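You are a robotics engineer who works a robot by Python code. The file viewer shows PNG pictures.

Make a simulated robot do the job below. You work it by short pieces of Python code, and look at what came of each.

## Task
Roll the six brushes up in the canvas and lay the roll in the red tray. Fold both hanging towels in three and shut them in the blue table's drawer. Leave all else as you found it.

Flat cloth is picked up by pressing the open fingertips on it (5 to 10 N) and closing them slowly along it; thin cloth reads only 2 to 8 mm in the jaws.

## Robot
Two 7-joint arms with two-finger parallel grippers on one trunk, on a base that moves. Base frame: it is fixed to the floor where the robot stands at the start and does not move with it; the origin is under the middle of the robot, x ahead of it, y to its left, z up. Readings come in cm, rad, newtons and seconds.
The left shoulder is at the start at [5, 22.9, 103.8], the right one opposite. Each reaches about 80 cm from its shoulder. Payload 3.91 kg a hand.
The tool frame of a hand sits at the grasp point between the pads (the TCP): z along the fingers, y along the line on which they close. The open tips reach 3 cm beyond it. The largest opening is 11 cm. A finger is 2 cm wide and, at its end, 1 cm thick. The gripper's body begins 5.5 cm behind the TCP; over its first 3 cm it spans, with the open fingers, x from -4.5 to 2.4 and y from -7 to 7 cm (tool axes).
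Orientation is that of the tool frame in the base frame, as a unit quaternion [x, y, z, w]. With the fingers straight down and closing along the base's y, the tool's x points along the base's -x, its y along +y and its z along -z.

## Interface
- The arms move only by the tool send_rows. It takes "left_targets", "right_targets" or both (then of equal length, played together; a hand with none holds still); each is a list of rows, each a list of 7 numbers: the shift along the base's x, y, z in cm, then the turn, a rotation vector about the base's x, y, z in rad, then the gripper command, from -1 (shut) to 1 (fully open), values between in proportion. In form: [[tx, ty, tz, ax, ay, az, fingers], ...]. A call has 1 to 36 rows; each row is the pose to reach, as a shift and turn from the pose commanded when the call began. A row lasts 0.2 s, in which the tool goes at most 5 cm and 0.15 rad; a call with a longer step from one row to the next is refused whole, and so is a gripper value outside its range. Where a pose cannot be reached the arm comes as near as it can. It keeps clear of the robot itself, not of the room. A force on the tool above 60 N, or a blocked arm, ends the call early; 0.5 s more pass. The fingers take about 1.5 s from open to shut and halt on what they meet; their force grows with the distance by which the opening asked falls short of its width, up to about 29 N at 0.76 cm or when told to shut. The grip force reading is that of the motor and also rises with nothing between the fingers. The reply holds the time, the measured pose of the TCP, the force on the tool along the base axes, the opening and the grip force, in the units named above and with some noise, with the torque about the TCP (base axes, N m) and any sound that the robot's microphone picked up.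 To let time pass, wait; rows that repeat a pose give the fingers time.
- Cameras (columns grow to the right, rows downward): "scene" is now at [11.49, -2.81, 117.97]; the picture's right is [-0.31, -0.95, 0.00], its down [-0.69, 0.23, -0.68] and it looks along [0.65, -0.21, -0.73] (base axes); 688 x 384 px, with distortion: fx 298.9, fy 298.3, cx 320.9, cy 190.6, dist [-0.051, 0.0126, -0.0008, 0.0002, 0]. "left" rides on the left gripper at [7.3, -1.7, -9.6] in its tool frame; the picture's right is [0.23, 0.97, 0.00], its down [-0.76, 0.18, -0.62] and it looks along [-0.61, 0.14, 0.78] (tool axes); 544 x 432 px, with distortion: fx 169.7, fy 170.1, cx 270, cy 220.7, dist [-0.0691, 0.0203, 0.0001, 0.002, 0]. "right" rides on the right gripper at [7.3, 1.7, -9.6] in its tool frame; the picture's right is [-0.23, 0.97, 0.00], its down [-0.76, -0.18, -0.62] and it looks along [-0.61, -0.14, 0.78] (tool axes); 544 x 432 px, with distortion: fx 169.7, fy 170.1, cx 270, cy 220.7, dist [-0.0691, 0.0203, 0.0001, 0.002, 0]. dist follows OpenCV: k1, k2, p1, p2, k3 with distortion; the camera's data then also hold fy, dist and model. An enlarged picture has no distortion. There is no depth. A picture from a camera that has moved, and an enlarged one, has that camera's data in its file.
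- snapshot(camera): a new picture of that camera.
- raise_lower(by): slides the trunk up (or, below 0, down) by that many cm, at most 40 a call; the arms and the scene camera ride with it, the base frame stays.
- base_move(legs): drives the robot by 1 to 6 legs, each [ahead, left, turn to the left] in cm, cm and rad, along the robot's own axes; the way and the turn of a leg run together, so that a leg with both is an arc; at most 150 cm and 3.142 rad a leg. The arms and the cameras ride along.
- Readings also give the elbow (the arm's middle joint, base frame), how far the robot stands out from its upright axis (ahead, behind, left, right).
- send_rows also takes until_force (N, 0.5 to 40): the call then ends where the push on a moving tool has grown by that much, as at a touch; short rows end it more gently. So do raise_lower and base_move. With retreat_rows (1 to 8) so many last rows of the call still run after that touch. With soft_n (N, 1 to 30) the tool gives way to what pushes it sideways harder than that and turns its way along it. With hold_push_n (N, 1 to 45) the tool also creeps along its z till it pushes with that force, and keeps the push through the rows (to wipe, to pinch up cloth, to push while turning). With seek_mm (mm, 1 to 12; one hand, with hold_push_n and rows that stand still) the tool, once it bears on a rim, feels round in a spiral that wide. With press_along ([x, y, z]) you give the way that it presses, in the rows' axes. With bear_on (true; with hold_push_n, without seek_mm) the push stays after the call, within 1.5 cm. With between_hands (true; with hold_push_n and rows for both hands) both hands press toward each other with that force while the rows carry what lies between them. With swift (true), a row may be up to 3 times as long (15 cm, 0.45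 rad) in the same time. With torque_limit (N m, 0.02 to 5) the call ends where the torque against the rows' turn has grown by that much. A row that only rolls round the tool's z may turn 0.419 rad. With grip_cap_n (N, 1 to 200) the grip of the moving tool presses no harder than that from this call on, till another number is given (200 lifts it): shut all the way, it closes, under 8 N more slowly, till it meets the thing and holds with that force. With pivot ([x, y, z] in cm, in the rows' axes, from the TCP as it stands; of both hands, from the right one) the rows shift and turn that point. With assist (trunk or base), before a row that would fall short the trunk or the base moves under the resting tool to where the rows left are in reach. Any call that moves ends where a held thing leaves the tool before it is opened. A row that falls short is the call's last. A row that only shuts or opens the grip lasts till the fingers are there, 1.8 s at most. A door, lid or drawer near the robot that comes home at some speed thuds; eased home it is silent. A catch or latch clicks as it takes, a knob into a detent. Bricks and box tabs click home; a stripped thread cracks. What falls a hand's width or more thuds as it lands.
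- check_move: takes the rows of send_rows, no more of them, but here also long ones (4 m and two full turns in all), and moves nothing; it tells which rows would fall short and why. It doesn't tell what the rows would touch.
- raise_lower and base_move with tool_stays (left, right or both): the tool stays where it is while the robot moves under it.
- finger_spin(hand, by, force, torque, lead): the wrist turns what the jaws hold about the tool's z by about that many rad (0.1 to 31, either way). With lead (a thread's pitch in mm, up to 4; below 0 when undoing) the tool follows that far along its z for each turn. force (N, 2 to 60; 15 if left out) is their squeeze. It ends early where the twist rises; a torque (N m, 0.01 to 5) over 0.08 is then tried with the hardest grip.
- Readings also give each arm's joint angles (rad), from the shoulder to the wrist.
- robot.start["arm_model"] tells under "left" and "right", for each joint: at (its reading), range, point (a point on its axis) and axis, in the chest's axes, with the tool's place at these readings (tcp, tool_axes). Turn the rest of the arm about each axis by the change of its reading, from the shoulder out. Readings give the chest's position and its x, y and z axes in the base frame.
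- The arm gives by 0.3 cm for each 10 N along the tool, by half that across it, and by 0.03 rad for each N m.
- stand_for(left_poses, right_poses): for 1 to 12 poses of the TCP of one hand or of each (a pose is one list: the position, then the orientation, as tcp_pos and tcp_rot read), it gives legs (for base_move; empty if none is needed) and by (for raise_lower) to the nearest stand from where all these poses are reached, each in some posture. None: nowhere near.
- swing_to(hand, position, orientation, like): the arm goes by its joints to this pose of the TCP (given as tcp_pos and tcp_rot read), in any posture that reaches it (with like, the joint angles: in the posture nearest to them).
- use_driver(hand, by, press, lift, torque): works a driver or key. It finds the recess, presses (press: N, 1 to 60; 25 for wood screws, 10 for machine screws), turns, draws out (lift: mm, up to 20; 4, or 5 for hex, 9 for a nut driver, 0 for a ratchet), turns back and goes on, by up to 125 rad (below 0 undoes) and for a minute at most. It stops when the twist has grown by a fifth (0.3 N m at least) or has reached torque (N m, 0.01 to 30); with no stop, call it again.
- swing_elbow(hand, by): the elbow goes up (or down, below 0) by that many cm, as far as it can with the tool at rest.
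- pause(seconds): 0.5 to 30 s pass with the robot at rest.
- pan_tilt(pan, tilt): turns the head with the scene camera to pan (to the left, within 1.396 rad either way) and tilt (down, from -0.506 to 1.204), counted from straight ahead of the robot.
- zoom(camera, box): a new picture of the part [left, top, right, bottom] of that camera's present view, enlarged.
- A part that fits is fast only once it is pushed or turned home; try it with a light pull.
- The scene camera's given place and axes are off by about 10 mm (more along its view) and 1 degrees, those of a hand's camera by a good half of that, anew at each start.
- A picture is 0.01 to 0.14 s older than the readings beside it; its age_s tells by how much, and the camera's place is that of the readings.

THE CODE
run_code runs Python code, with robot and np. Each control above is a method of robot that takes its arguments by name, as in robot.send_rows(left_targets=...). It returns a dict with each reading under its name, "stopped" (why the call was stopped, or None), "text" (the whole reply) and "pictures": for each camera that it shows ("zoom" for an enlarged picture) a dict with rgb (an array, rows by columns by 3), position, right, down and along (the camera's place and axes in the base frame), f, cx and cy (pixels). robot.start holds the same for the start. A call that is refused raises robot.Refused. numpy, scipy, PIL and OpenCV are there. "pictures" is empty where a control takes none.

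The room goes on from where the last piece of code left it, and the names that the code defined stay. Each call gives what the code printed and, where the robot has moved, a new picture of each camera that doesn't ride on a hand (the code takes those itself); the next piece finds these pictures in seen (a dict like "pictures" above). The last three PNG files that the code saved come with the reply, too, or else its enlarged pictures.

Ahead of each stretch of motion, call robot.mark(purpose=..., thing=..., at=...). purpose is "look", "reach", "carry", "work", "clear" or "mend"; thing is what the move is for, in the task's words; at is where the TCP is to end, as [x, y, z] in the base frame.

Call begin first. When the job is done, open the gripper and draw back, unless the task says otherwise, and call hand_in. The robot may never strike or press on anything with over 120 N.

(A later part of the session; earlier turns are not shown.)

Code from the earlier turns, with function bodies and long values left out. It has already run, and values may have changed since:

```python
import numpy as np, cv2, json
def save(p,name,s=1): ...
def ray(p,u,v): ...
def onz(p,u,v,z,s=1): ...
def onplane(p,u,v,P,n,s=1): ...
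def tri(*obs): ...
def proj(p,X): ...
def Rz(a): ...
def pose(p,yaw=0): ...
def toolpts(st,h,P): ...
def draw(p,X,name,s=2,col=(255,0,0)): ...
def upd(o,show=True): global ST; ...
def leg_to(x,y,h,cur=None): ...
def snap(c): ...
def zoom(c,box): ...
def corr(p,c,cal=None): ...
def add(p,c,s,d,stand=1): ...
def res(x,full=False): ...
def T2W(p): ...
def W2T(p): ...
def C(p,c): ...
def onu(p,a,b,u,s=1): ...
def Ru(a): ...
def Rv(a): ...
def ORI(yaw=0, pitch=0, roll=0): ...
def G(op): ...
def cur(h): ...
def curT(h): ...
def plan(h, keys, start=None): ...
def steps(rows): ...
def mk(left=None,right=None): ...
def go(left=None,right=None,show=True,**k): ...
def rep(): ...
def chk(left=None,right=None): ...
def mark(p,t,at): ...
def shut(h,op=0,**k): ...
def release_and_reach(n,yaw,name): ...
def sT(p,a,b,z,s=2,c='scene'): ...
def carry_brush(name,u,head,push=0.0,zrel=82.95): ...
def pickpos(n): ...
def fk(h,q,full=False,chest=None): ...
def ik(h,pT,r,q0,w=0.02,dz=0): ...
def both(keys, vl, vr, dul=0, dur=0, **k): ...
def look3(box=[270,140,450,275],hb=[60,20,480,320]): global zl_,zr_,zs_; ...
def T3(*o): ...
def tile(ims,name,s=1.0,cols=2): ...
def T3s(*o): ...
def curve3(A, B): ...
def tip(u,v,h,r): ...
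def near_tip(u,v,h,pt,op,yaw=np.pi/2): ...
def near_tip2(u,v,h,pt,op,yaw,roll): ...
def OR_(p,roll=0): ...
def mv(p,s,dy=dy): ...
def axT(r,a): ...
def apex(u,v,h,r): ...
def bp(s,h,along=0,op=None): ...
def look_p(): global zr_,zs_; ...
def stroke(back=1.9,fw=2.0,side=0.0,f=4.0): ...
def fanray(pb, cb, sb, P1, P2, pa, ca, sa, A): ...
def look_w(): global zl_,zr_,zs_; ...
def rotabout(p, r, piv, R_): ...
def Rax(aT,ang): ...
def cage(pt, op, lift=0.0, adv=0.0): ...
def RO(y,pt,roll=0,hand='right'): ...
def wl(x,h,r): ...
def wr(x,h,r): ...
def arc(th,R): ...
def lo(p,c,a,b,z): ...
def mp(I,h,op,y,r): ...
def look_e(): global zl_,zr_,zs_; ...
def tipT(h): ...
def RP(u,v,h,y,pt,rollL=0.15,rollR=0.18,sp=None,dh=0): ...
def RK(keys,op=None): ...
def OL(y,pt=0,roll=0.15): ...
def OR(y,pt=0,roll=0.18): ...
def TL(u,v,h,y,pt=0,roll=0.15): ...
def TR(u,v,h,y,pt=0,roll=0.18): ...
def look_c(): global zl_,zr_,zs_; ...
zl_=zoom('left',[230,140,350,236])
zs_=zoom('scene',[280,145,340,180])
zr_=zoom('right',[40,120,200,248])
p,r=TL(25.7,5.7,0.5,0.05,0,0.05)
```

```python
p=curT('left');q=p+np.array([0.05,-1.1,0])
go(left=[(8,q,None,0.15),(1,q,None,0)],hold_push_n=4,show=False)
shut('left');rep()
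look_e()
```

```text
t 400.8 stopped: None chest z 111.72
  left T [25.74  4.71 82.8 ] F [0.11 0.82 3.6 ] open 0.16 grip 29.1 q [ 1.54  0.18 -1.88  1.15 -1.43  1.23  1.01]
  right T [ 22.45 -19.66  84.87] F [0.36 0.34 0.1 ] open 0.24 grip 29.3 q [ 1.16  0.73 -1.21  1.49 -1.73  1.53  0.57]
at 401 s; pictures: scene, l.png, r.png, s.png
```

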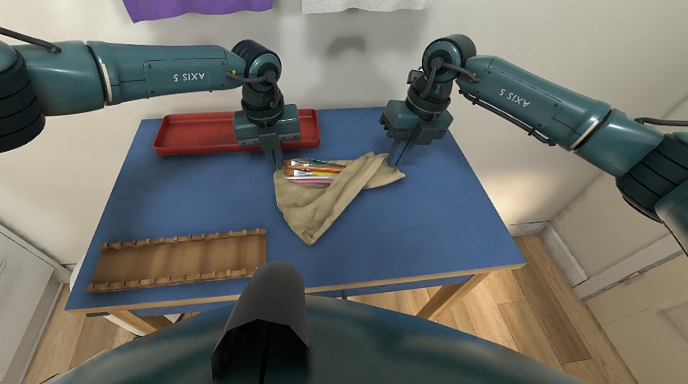

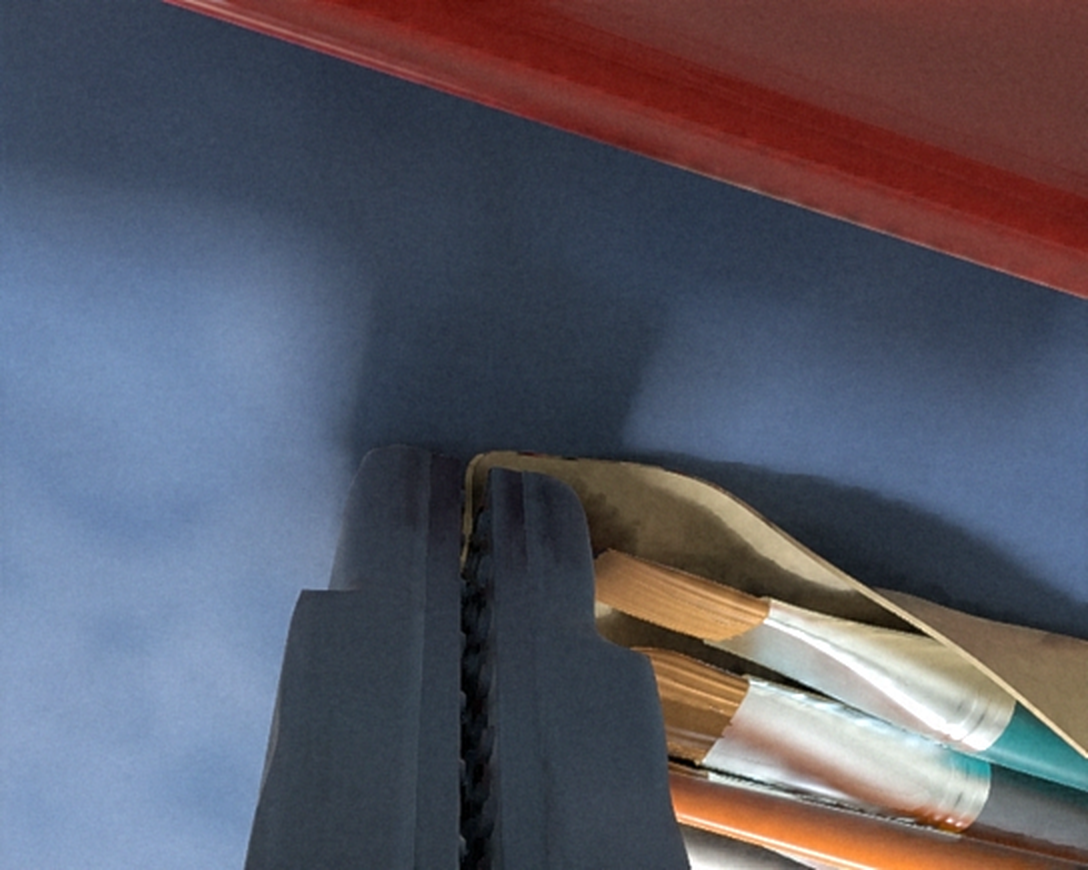

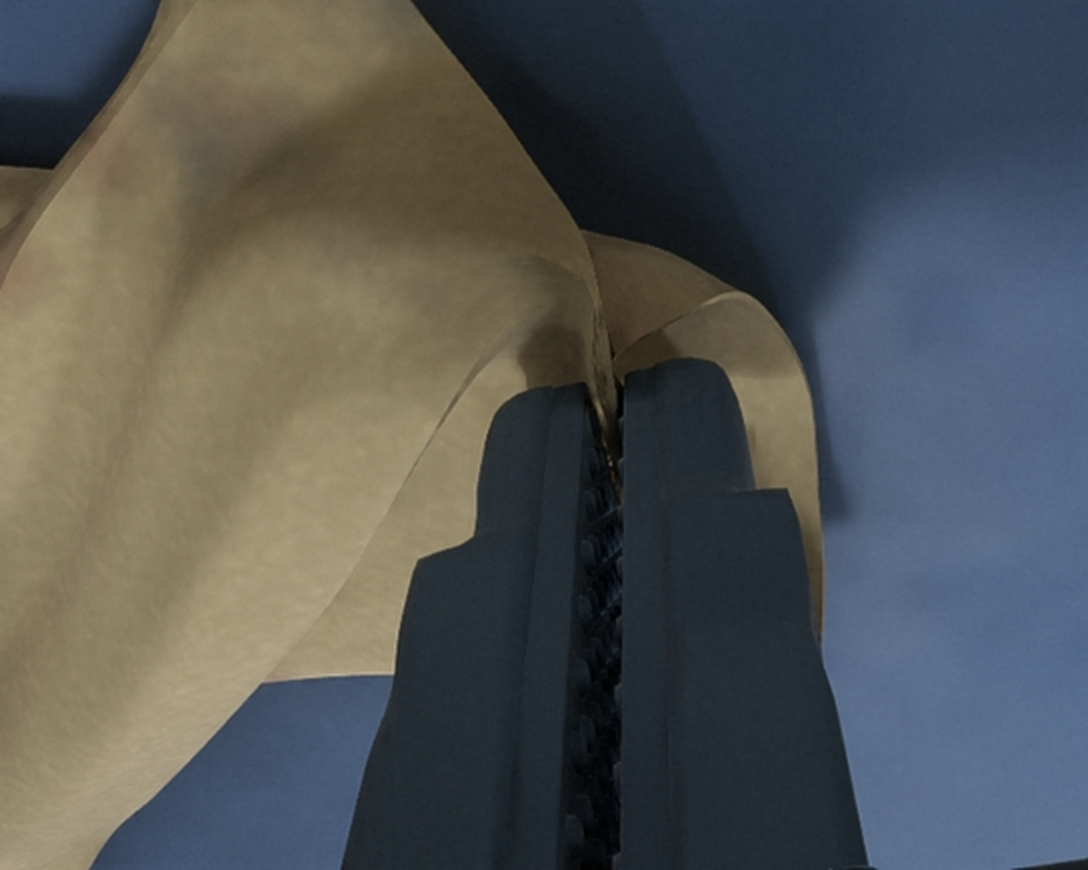

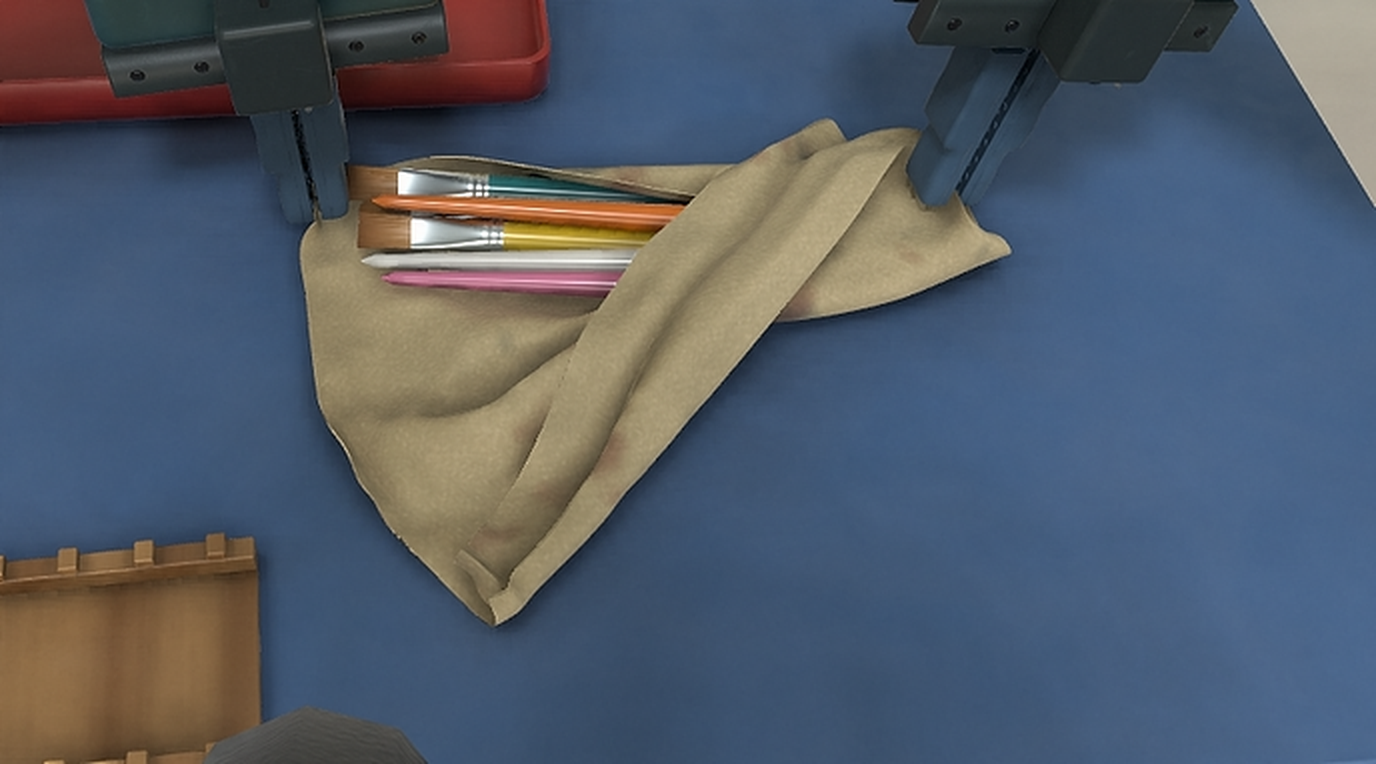

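```python
mark('mend','canvas',TL(21.5,4.2,5.5,0.1,0,0.12)[0])
go(left=[(3,*TL(25.3,4.6,1.4,0.05,0,0.07),0),(4,*TL(24.0,4.45,3.3,0.08,0,0.1),0),(4,*TL(21.8,4.2,5.3,0.1,0,0.12),0)])
look3()
```

```text
t 403.4 stopped: None chest z 111.74
  left T [21.74  4.52 87.92] F [ 0.45 -0.45 -0.7 ] open 0.15 grip 29.2 q [ 1.65  0.31 -1.84  1.44 -1.42  1.23  1.21]
  right T [ 22.47 -19.67  84.85] F [0.44 0.55 0.3 ] open 0.24 grip 29.5 q [ 1.16  0.73 -1.21  1.49 -1.73  1.53  0.57]
at 403 s; pictures: scene, l.png, r.png, s.png
```

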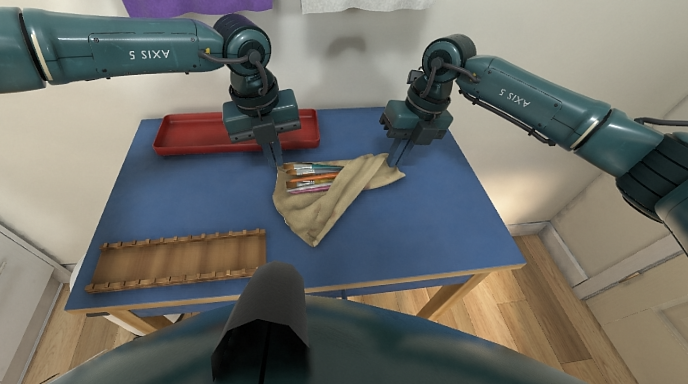

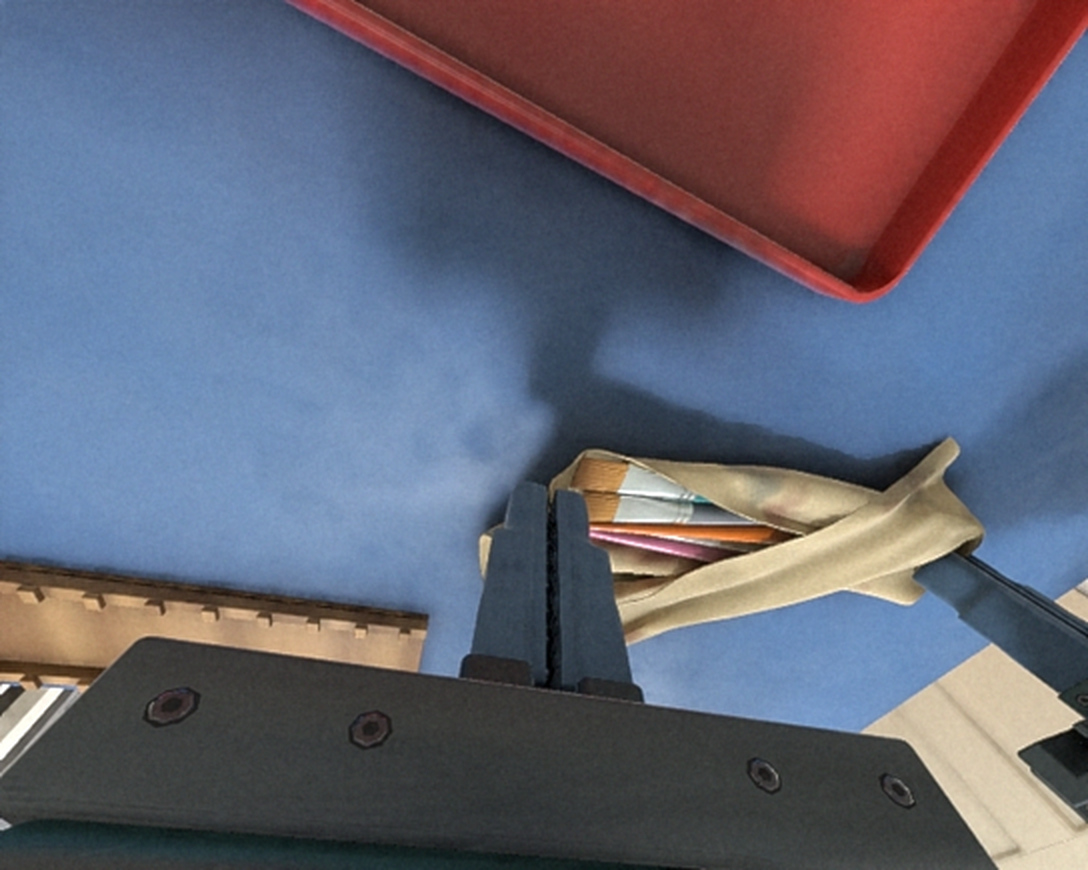

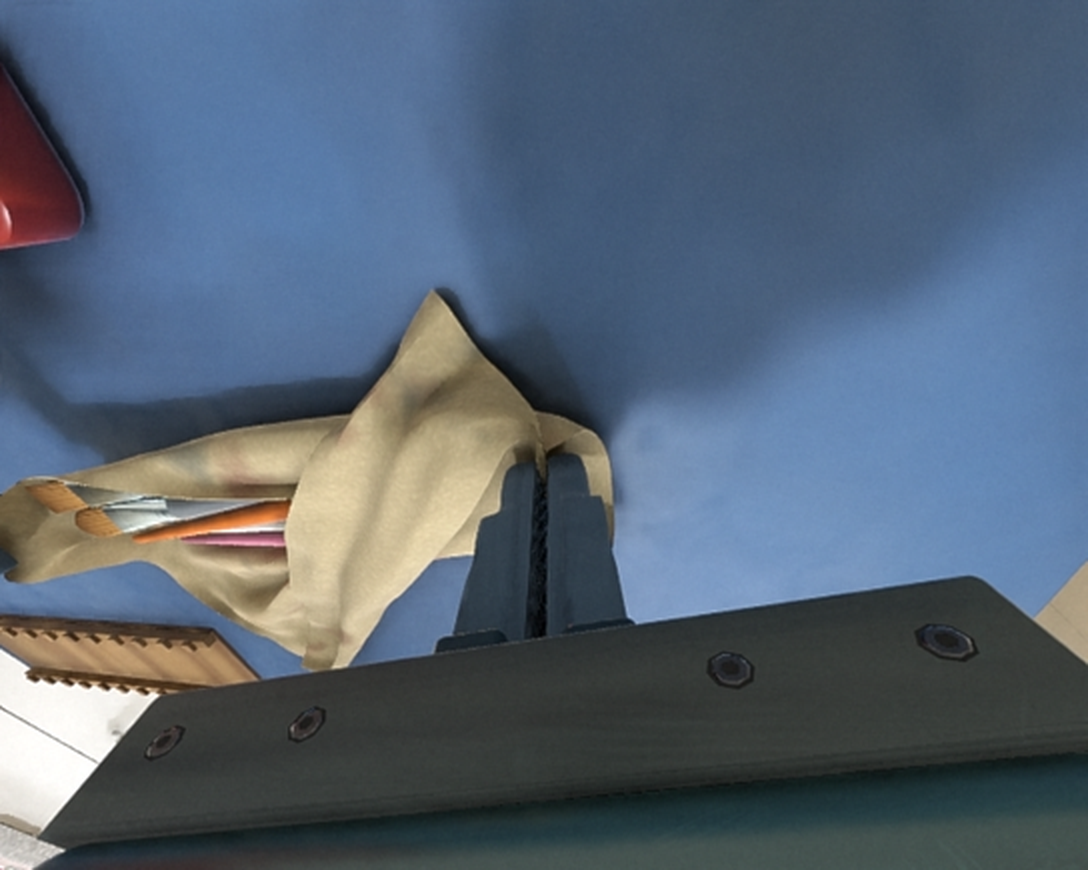

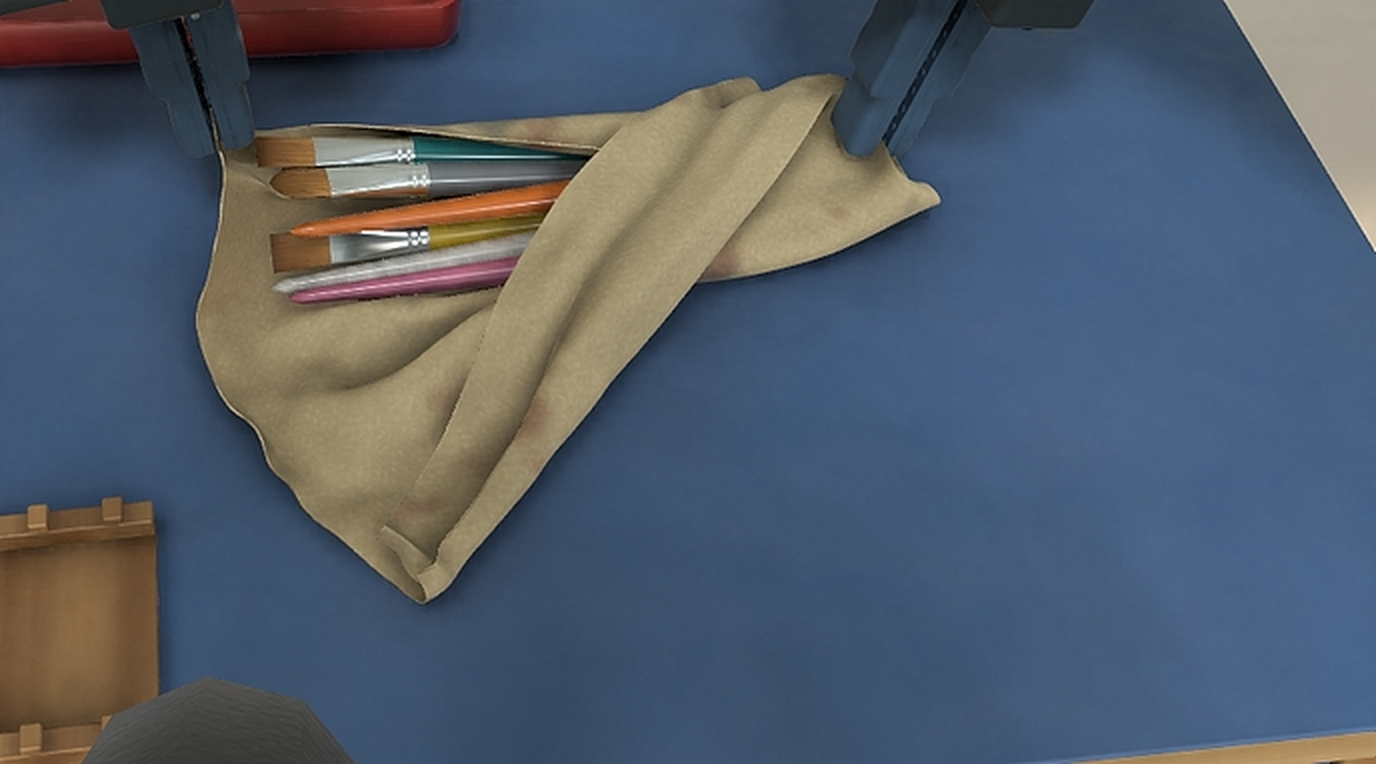

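```python
zl_=zoom('left',[230,140,390,268]);save(zl_,'l.png',2)
zs_=zoom('scene',[270,145,360,215]);save(zs_,'s.png',2)
zr_=zoom('right',[20,140,200,284]);save(zr_,'r.png',2)
```

```text
at 403 s; pictures: l.png, s.png, r.png
```

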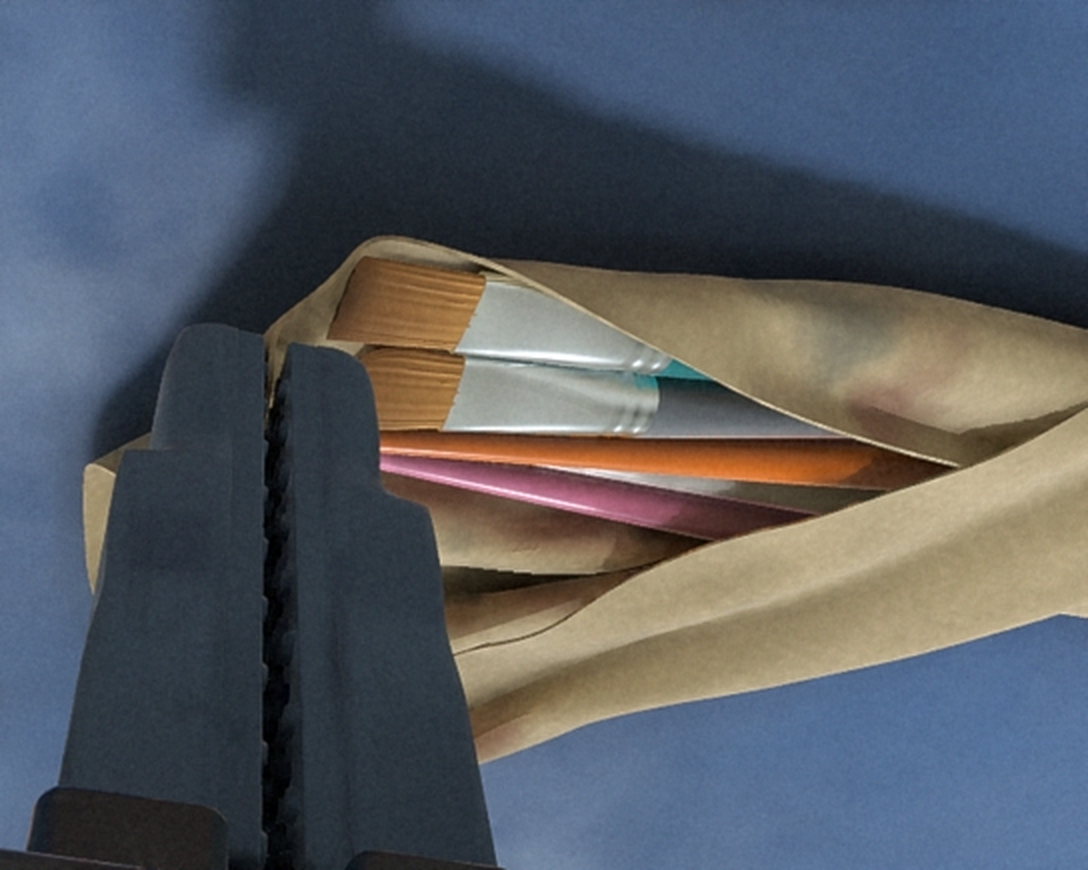

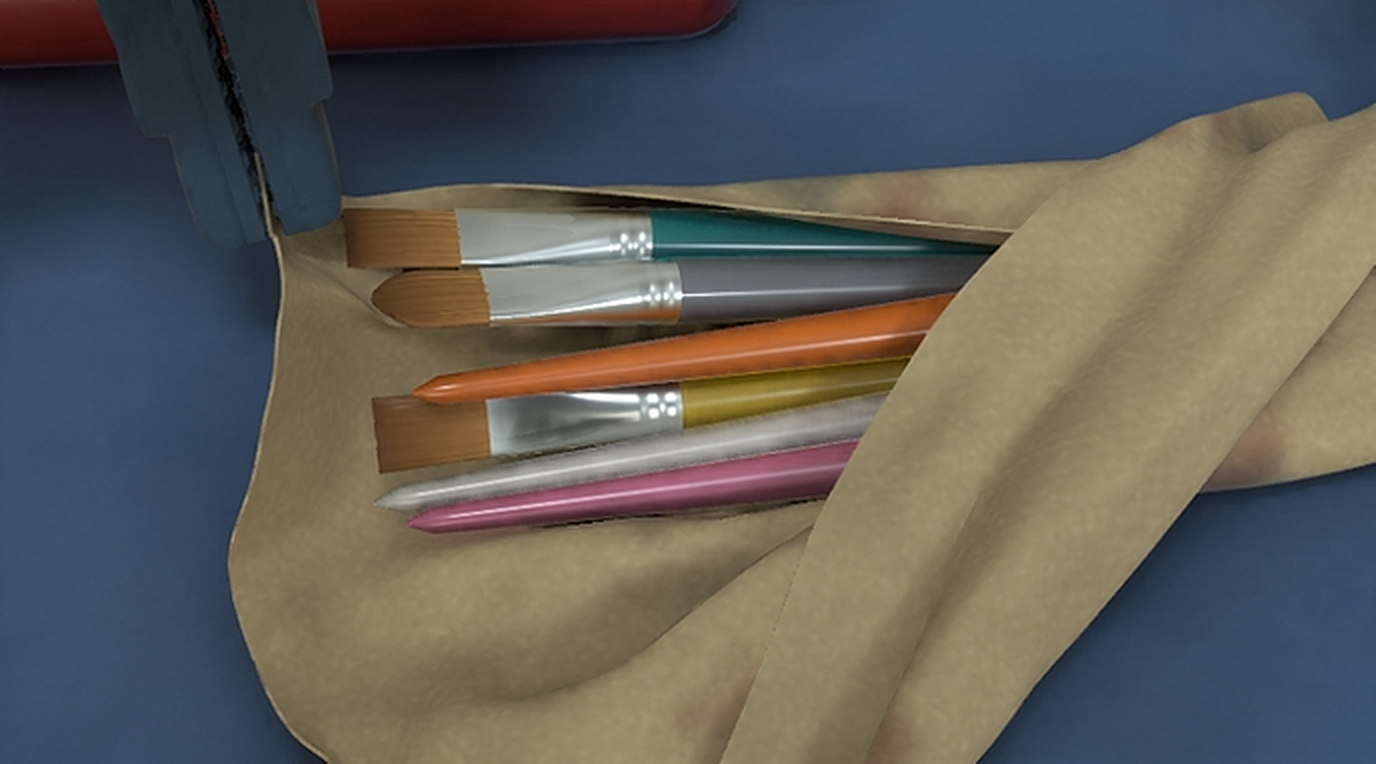

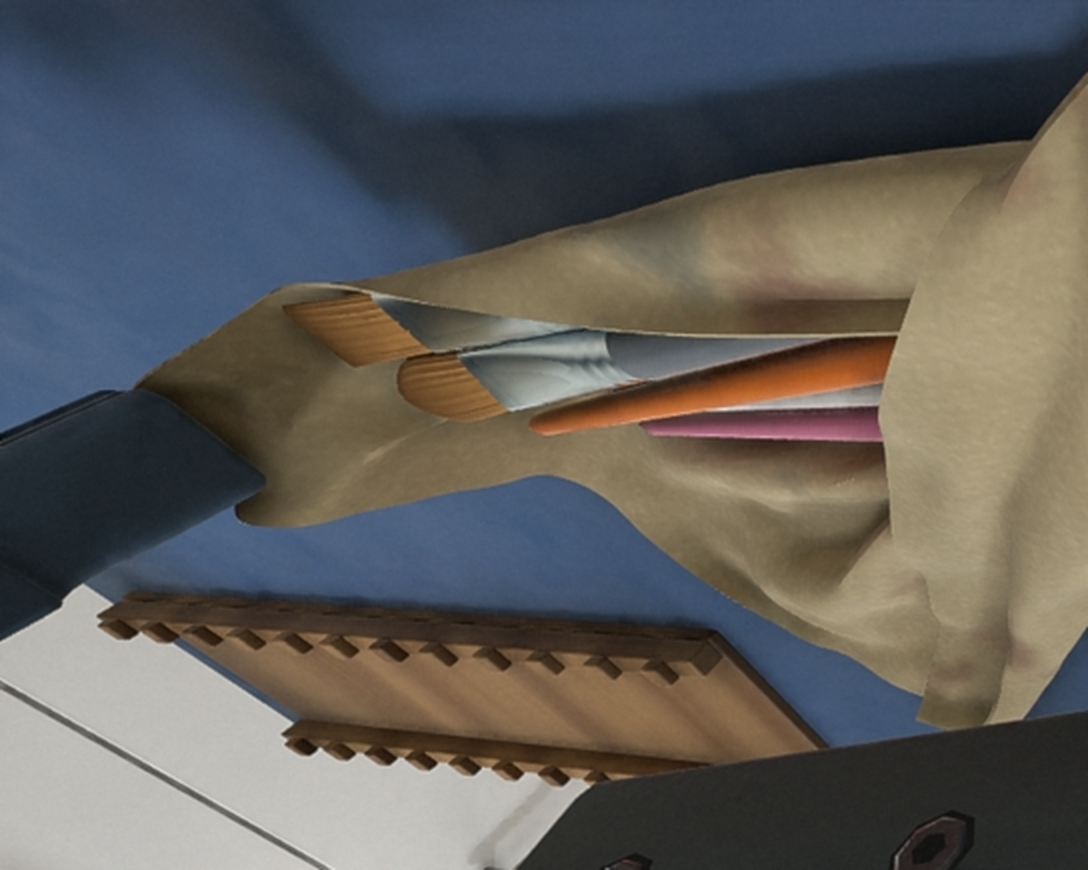

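```python
K=[(7,*TL(19.3,3.8,6.8,0.12,0.65,0.12),0)]
print(chk(left=K))
mark('mend','canvas',K[-1][1])
go(left=K)
zl_=zoom('left',[200,120,420,296]);save(zl_,'l.png',2)
zs_=zoom('scene',[260,140,410,250]);save(zs_,'s.png',2)
zr_=zoom('right',[10,120,230,296]);save(zr_,'r.png',2)
```

```text
left_targets 7 (np.float64(0.95), np.float64(0.094))
every row is in reach
None
t 405.3 stopped: None chest z 111.75
  left T [17.44  3.88 89.12] F [-0.34  0.36 -1.7 ] open 0.15 grip 29.2 q [ 1.79  0.28 -2.04  2.   -2.24  1.25  2.12]
  right T [ 22.48 -19.67  84.85] F [0.16 0.42 0.  ] open 0.24 grip 29.0 q [ 1.16  0.73 -1.21  1.49 -1.73  1.53  0.57]
at 405 s; pictures: scene, l.png, s.png, r.png
```

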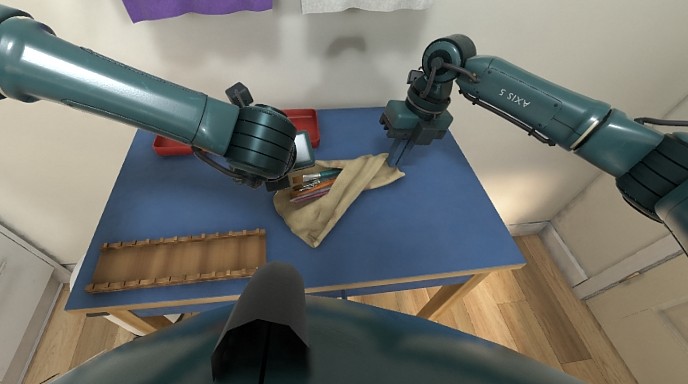

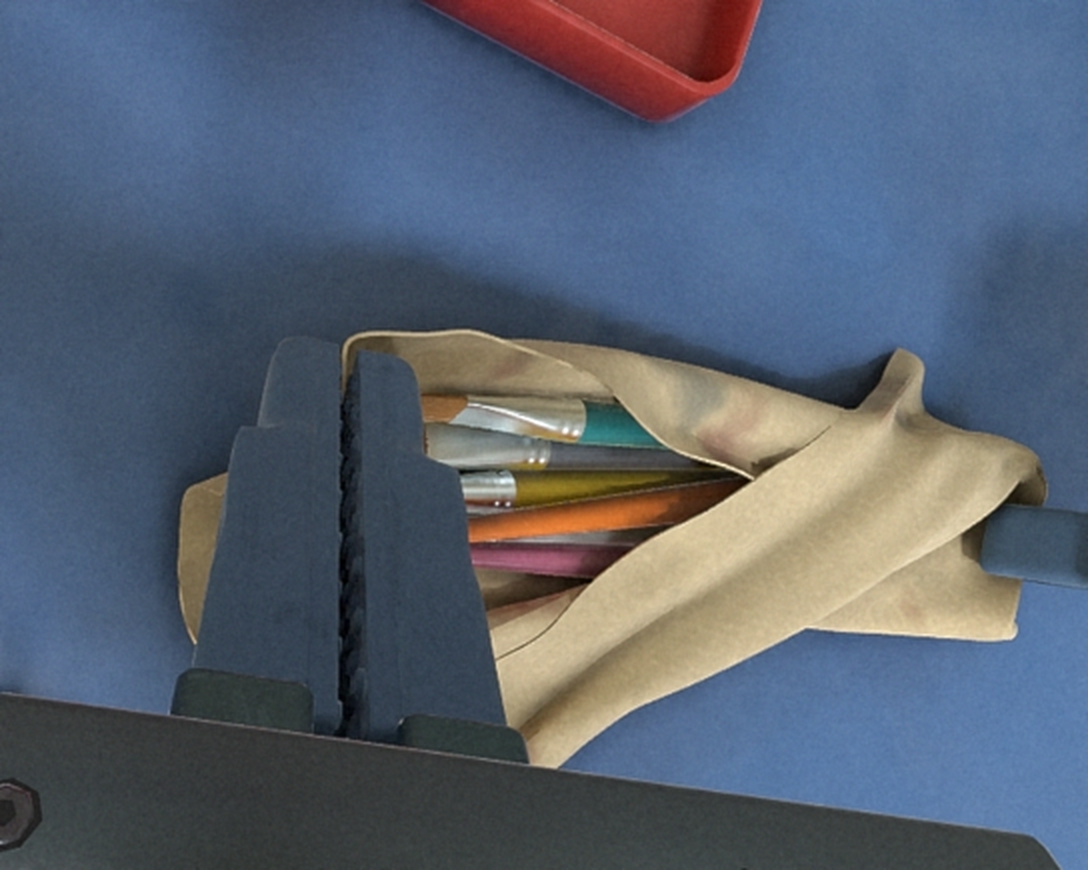

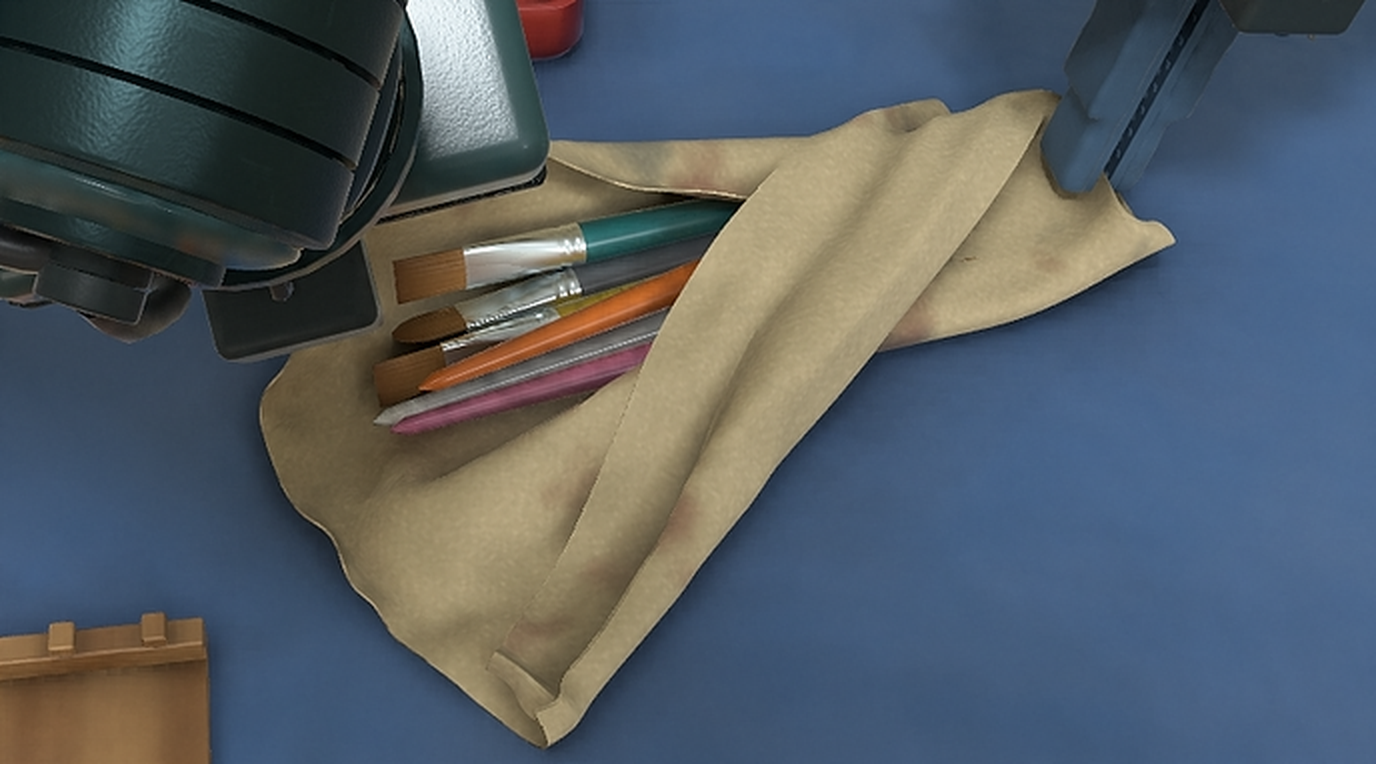

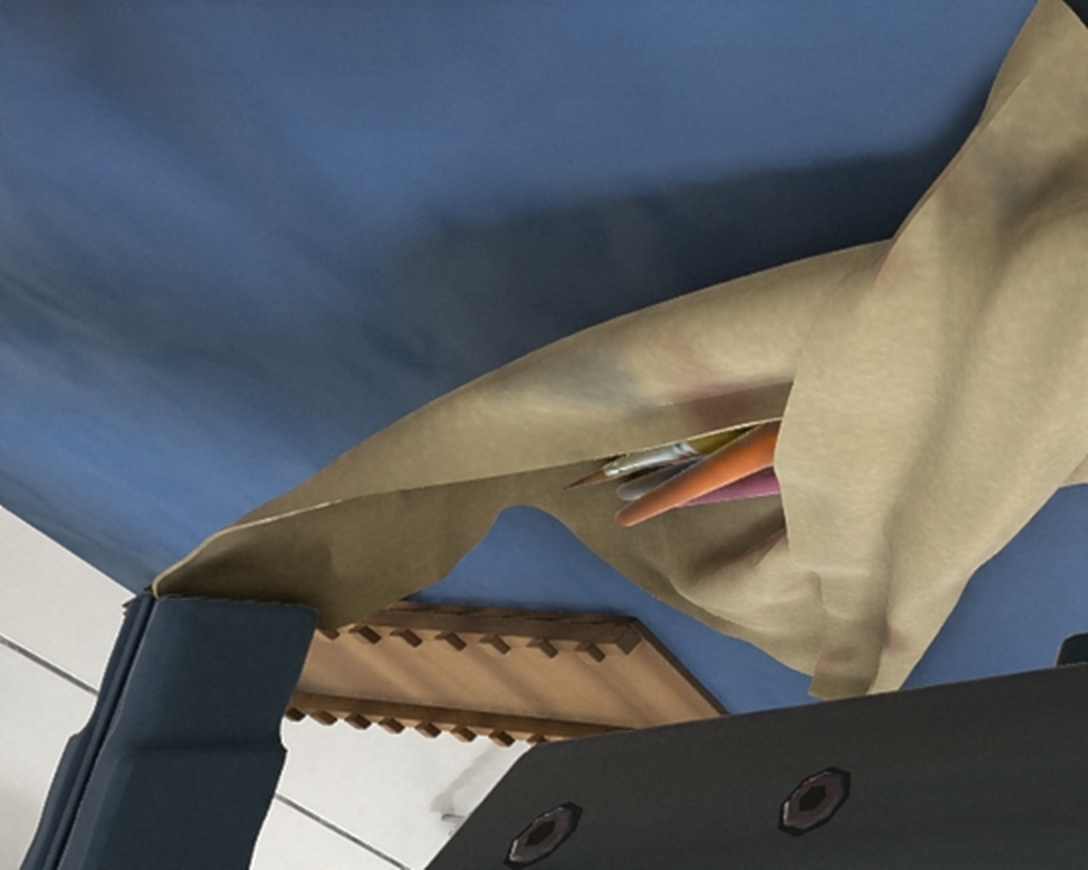

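```python
print('teal junction',T3((zl_,'left',583,423),(zs_,'scene',585,243)))
print('grey junction',T3((zl_,'left',548,455),(zs_,'scene',578,282)))
print('teal tip',T3((zr_,'right',568,489),(zs_,'scene',397,302)))
print('orange tip',T3((zr_,'right',617,520),(zs_,'scene',419,388)))
print('A meets B',T3((zl_,'left',755,480),(zs_,'scene',745,200)))
for nm,(a,b,z) in dict(wh=(374,421,80.2),pk=(392,431,80.2),side0=(262,410,80),side1=(325,527,80),side2=(390,632,79.9),Bf=(547,745,79.8),Bc=(494,653,80.5),Be1=(585,510,80.8),Be2=(645,360,81.2),Be3=(710,245,81.8)).items():
    print(nm,sT(zs_,a,b,z))
print(tipT('left'))
```

```text
teal junction (array([21.41, -4.08, 81.33]), 0.03)
grey junction (array([20.43, -3.74, 80.75]), 0.02)
teal tip (array([18.66,  0.88, 81.54]), 0.8)
orange tip (array([16.79,  0.76, 80.76]), 0.29)
A meets B (array([21.26, -8.5 , 82.81]), 0.01)
wh [16.51  2.21 80.2 ]
pk [16.13  1.74 80.2 ]
side0 [17.33  5.21 80.  ]
side1 [13.34  3.65 80.  ]
side2 [10.07  2.14 79.9 ]
Bf [ 6.58 -1.46 79.8 ]
Bc [ 8.85 -0.38 80.5 ]
Be1 [12.66 -3.07 80.8 ]
Be2 [17.12 -5.2  81.2 ]
Be3 [20.56 -7.47 81.8 ]
[19.27  3.81 86.75]
at 405 s; pictures: none, as the robot has not moved
```

```python
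K=[(3,*TL(17.0,3.6,5.7,0.17,0.7,0.12),0),(3,*TL(15.0,3.2,3.8,0.22,0.75,0.1),0),(3,*TL(14.0,2.9,2.0,0.27,0.78,0.1),0)]
chk(left=K)
mark('mend','canvas',K[-1][1])
go(left=K)
zl_=zoom('left',[180,80,460,304]);save(zl_,'l.png',2)
zs_=zoom('scene',[260,140,410,250]);save(zs_,'s.png',2)
zr_=zoom('right',[30,120,250,296]);save(zr_,'r.png',2)
```

```text
left_targets 9 (np.float64(1.11), np.float64(0.026))
every row is in reach
t 407.8 stopped: None chest z 111.55
  left T [11.92  2.52 84.  ] F [-0.41  0.96 -1.6 ] open 0.15 grip 28.5 q [ 1.64  0.05 -2.12  2.02 -2.38  1.57  2.5 ]
  right T [ 22.47 -19.66  84.85] F [-0.13  0.29  0.  ] open 0.24 grip 28.6 q [ 1.16  0.73 -1.21  1.49 -1.72  1.53  0.58]
at 408 s; pictures: scene, l.png, s.png, r.png
```

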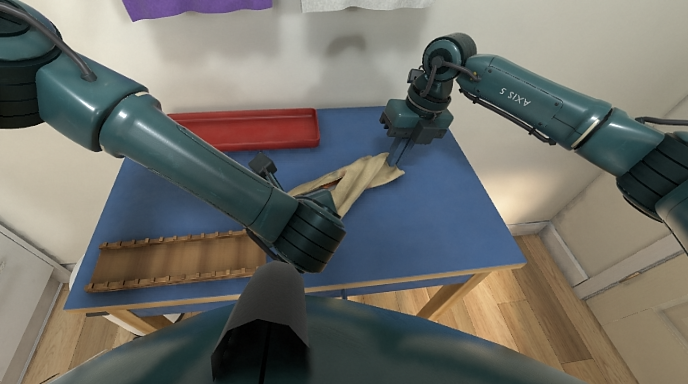

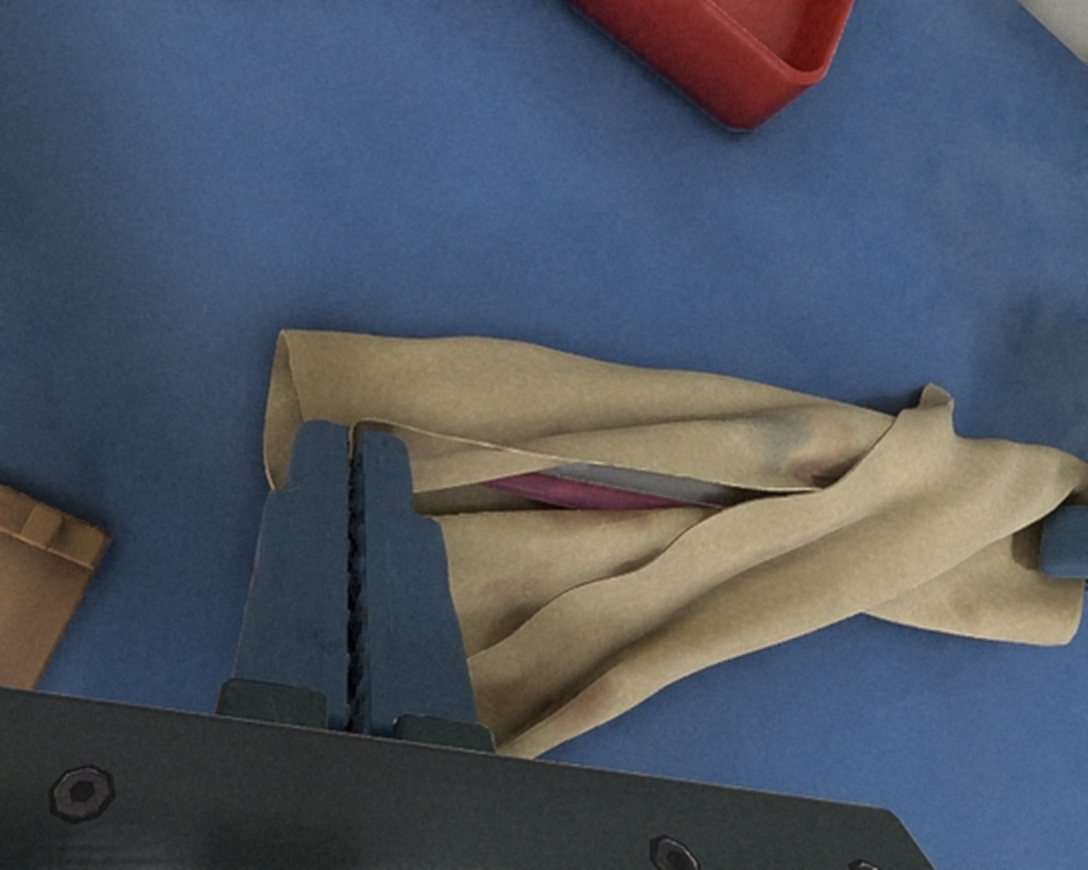

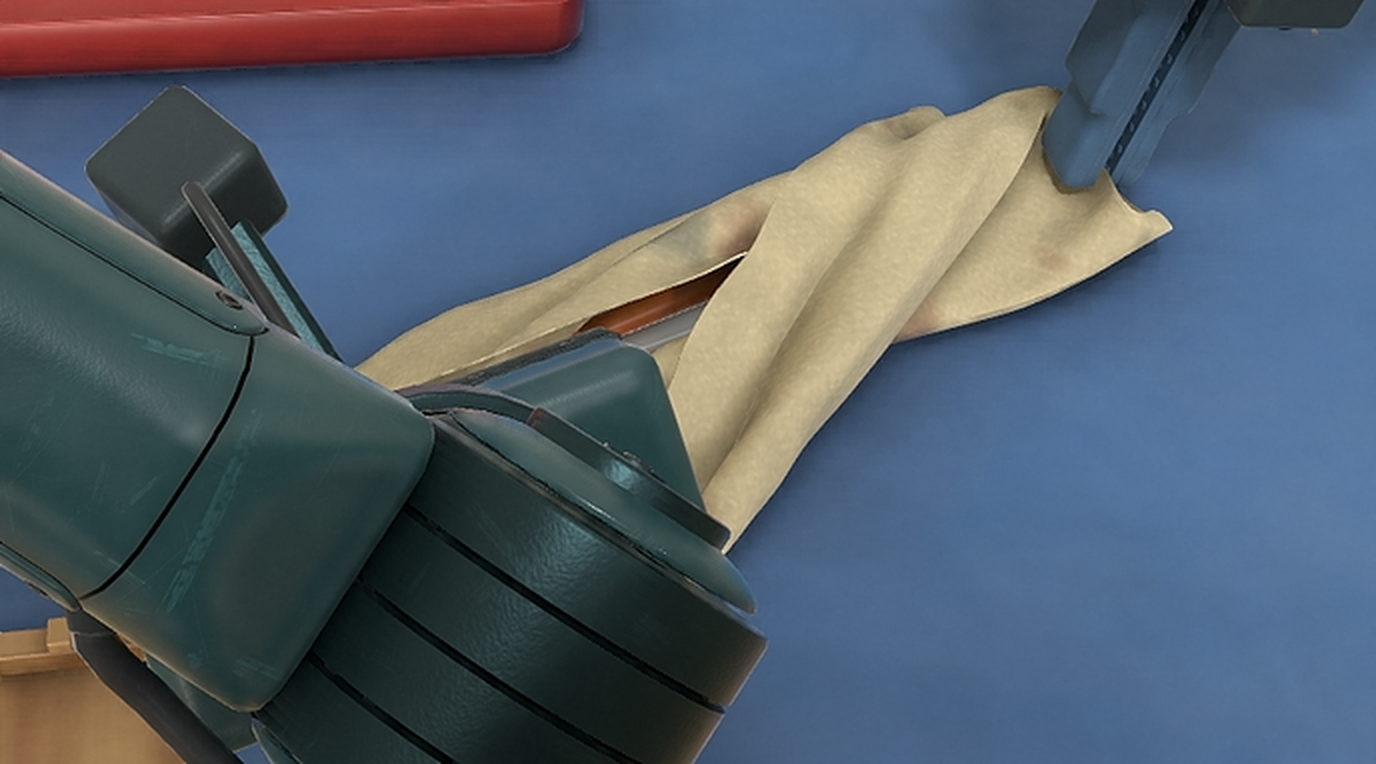

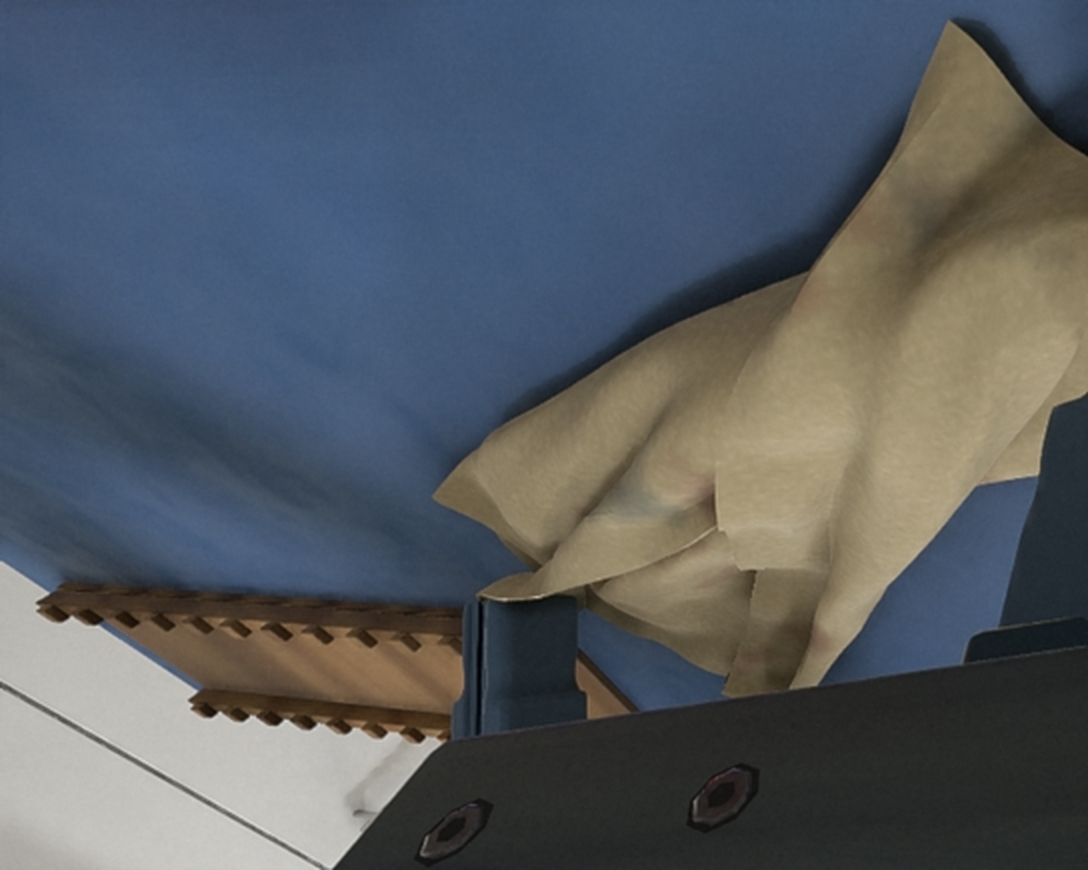

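```python
K=[(2,*TL(13.1,2.6,1.7,0.27,0.8,0.1),0),(3,*TL(12.9,2.3,1.7,0.27,0.8,0.1),1.4),(3,*TL(11.0,2.0,2.8,0.27,0.65,0.1),1.6),(5,*TL(6.5,-0.5,5.5,0.3,0.1,0.05),2.6)]
chk(left=K)
mark('mend','canvas',K[-1][1])
go(left=K)
zl_=zoom('left',[180,80,460,304]);save(zl_,'l.png',2)
zs_=zoom('scene',[260,140,430,260]);save(zs_,'s.png',2)
zr_=zoom('right',[60,120,280,296]);save(zr_,'r.png',2)
```

```text
left_targets 13 (np.float64(1.3), np.float64(0.11))
every row is in reach
t 410.9 stopped: None chest z 111.63
  left T [ 6.18 -0.4  88.37] F [ 0.1   0.01 -0.5 ] open 2.66 grip 0.1 q [ 1.62  0.22 -1.76  1.96 -1.71  1.4   2.09]
  right T [ 22.47 -19.67  84.85] F [ 0.09  0.11 -0.2 ] open 0.24 grip 29.4 q [ 1.16  0.73 -1.21  1.49 -1.72  1.53  0.58]
at 411 s; pictures: scene, l.png, s.png, r.png
```

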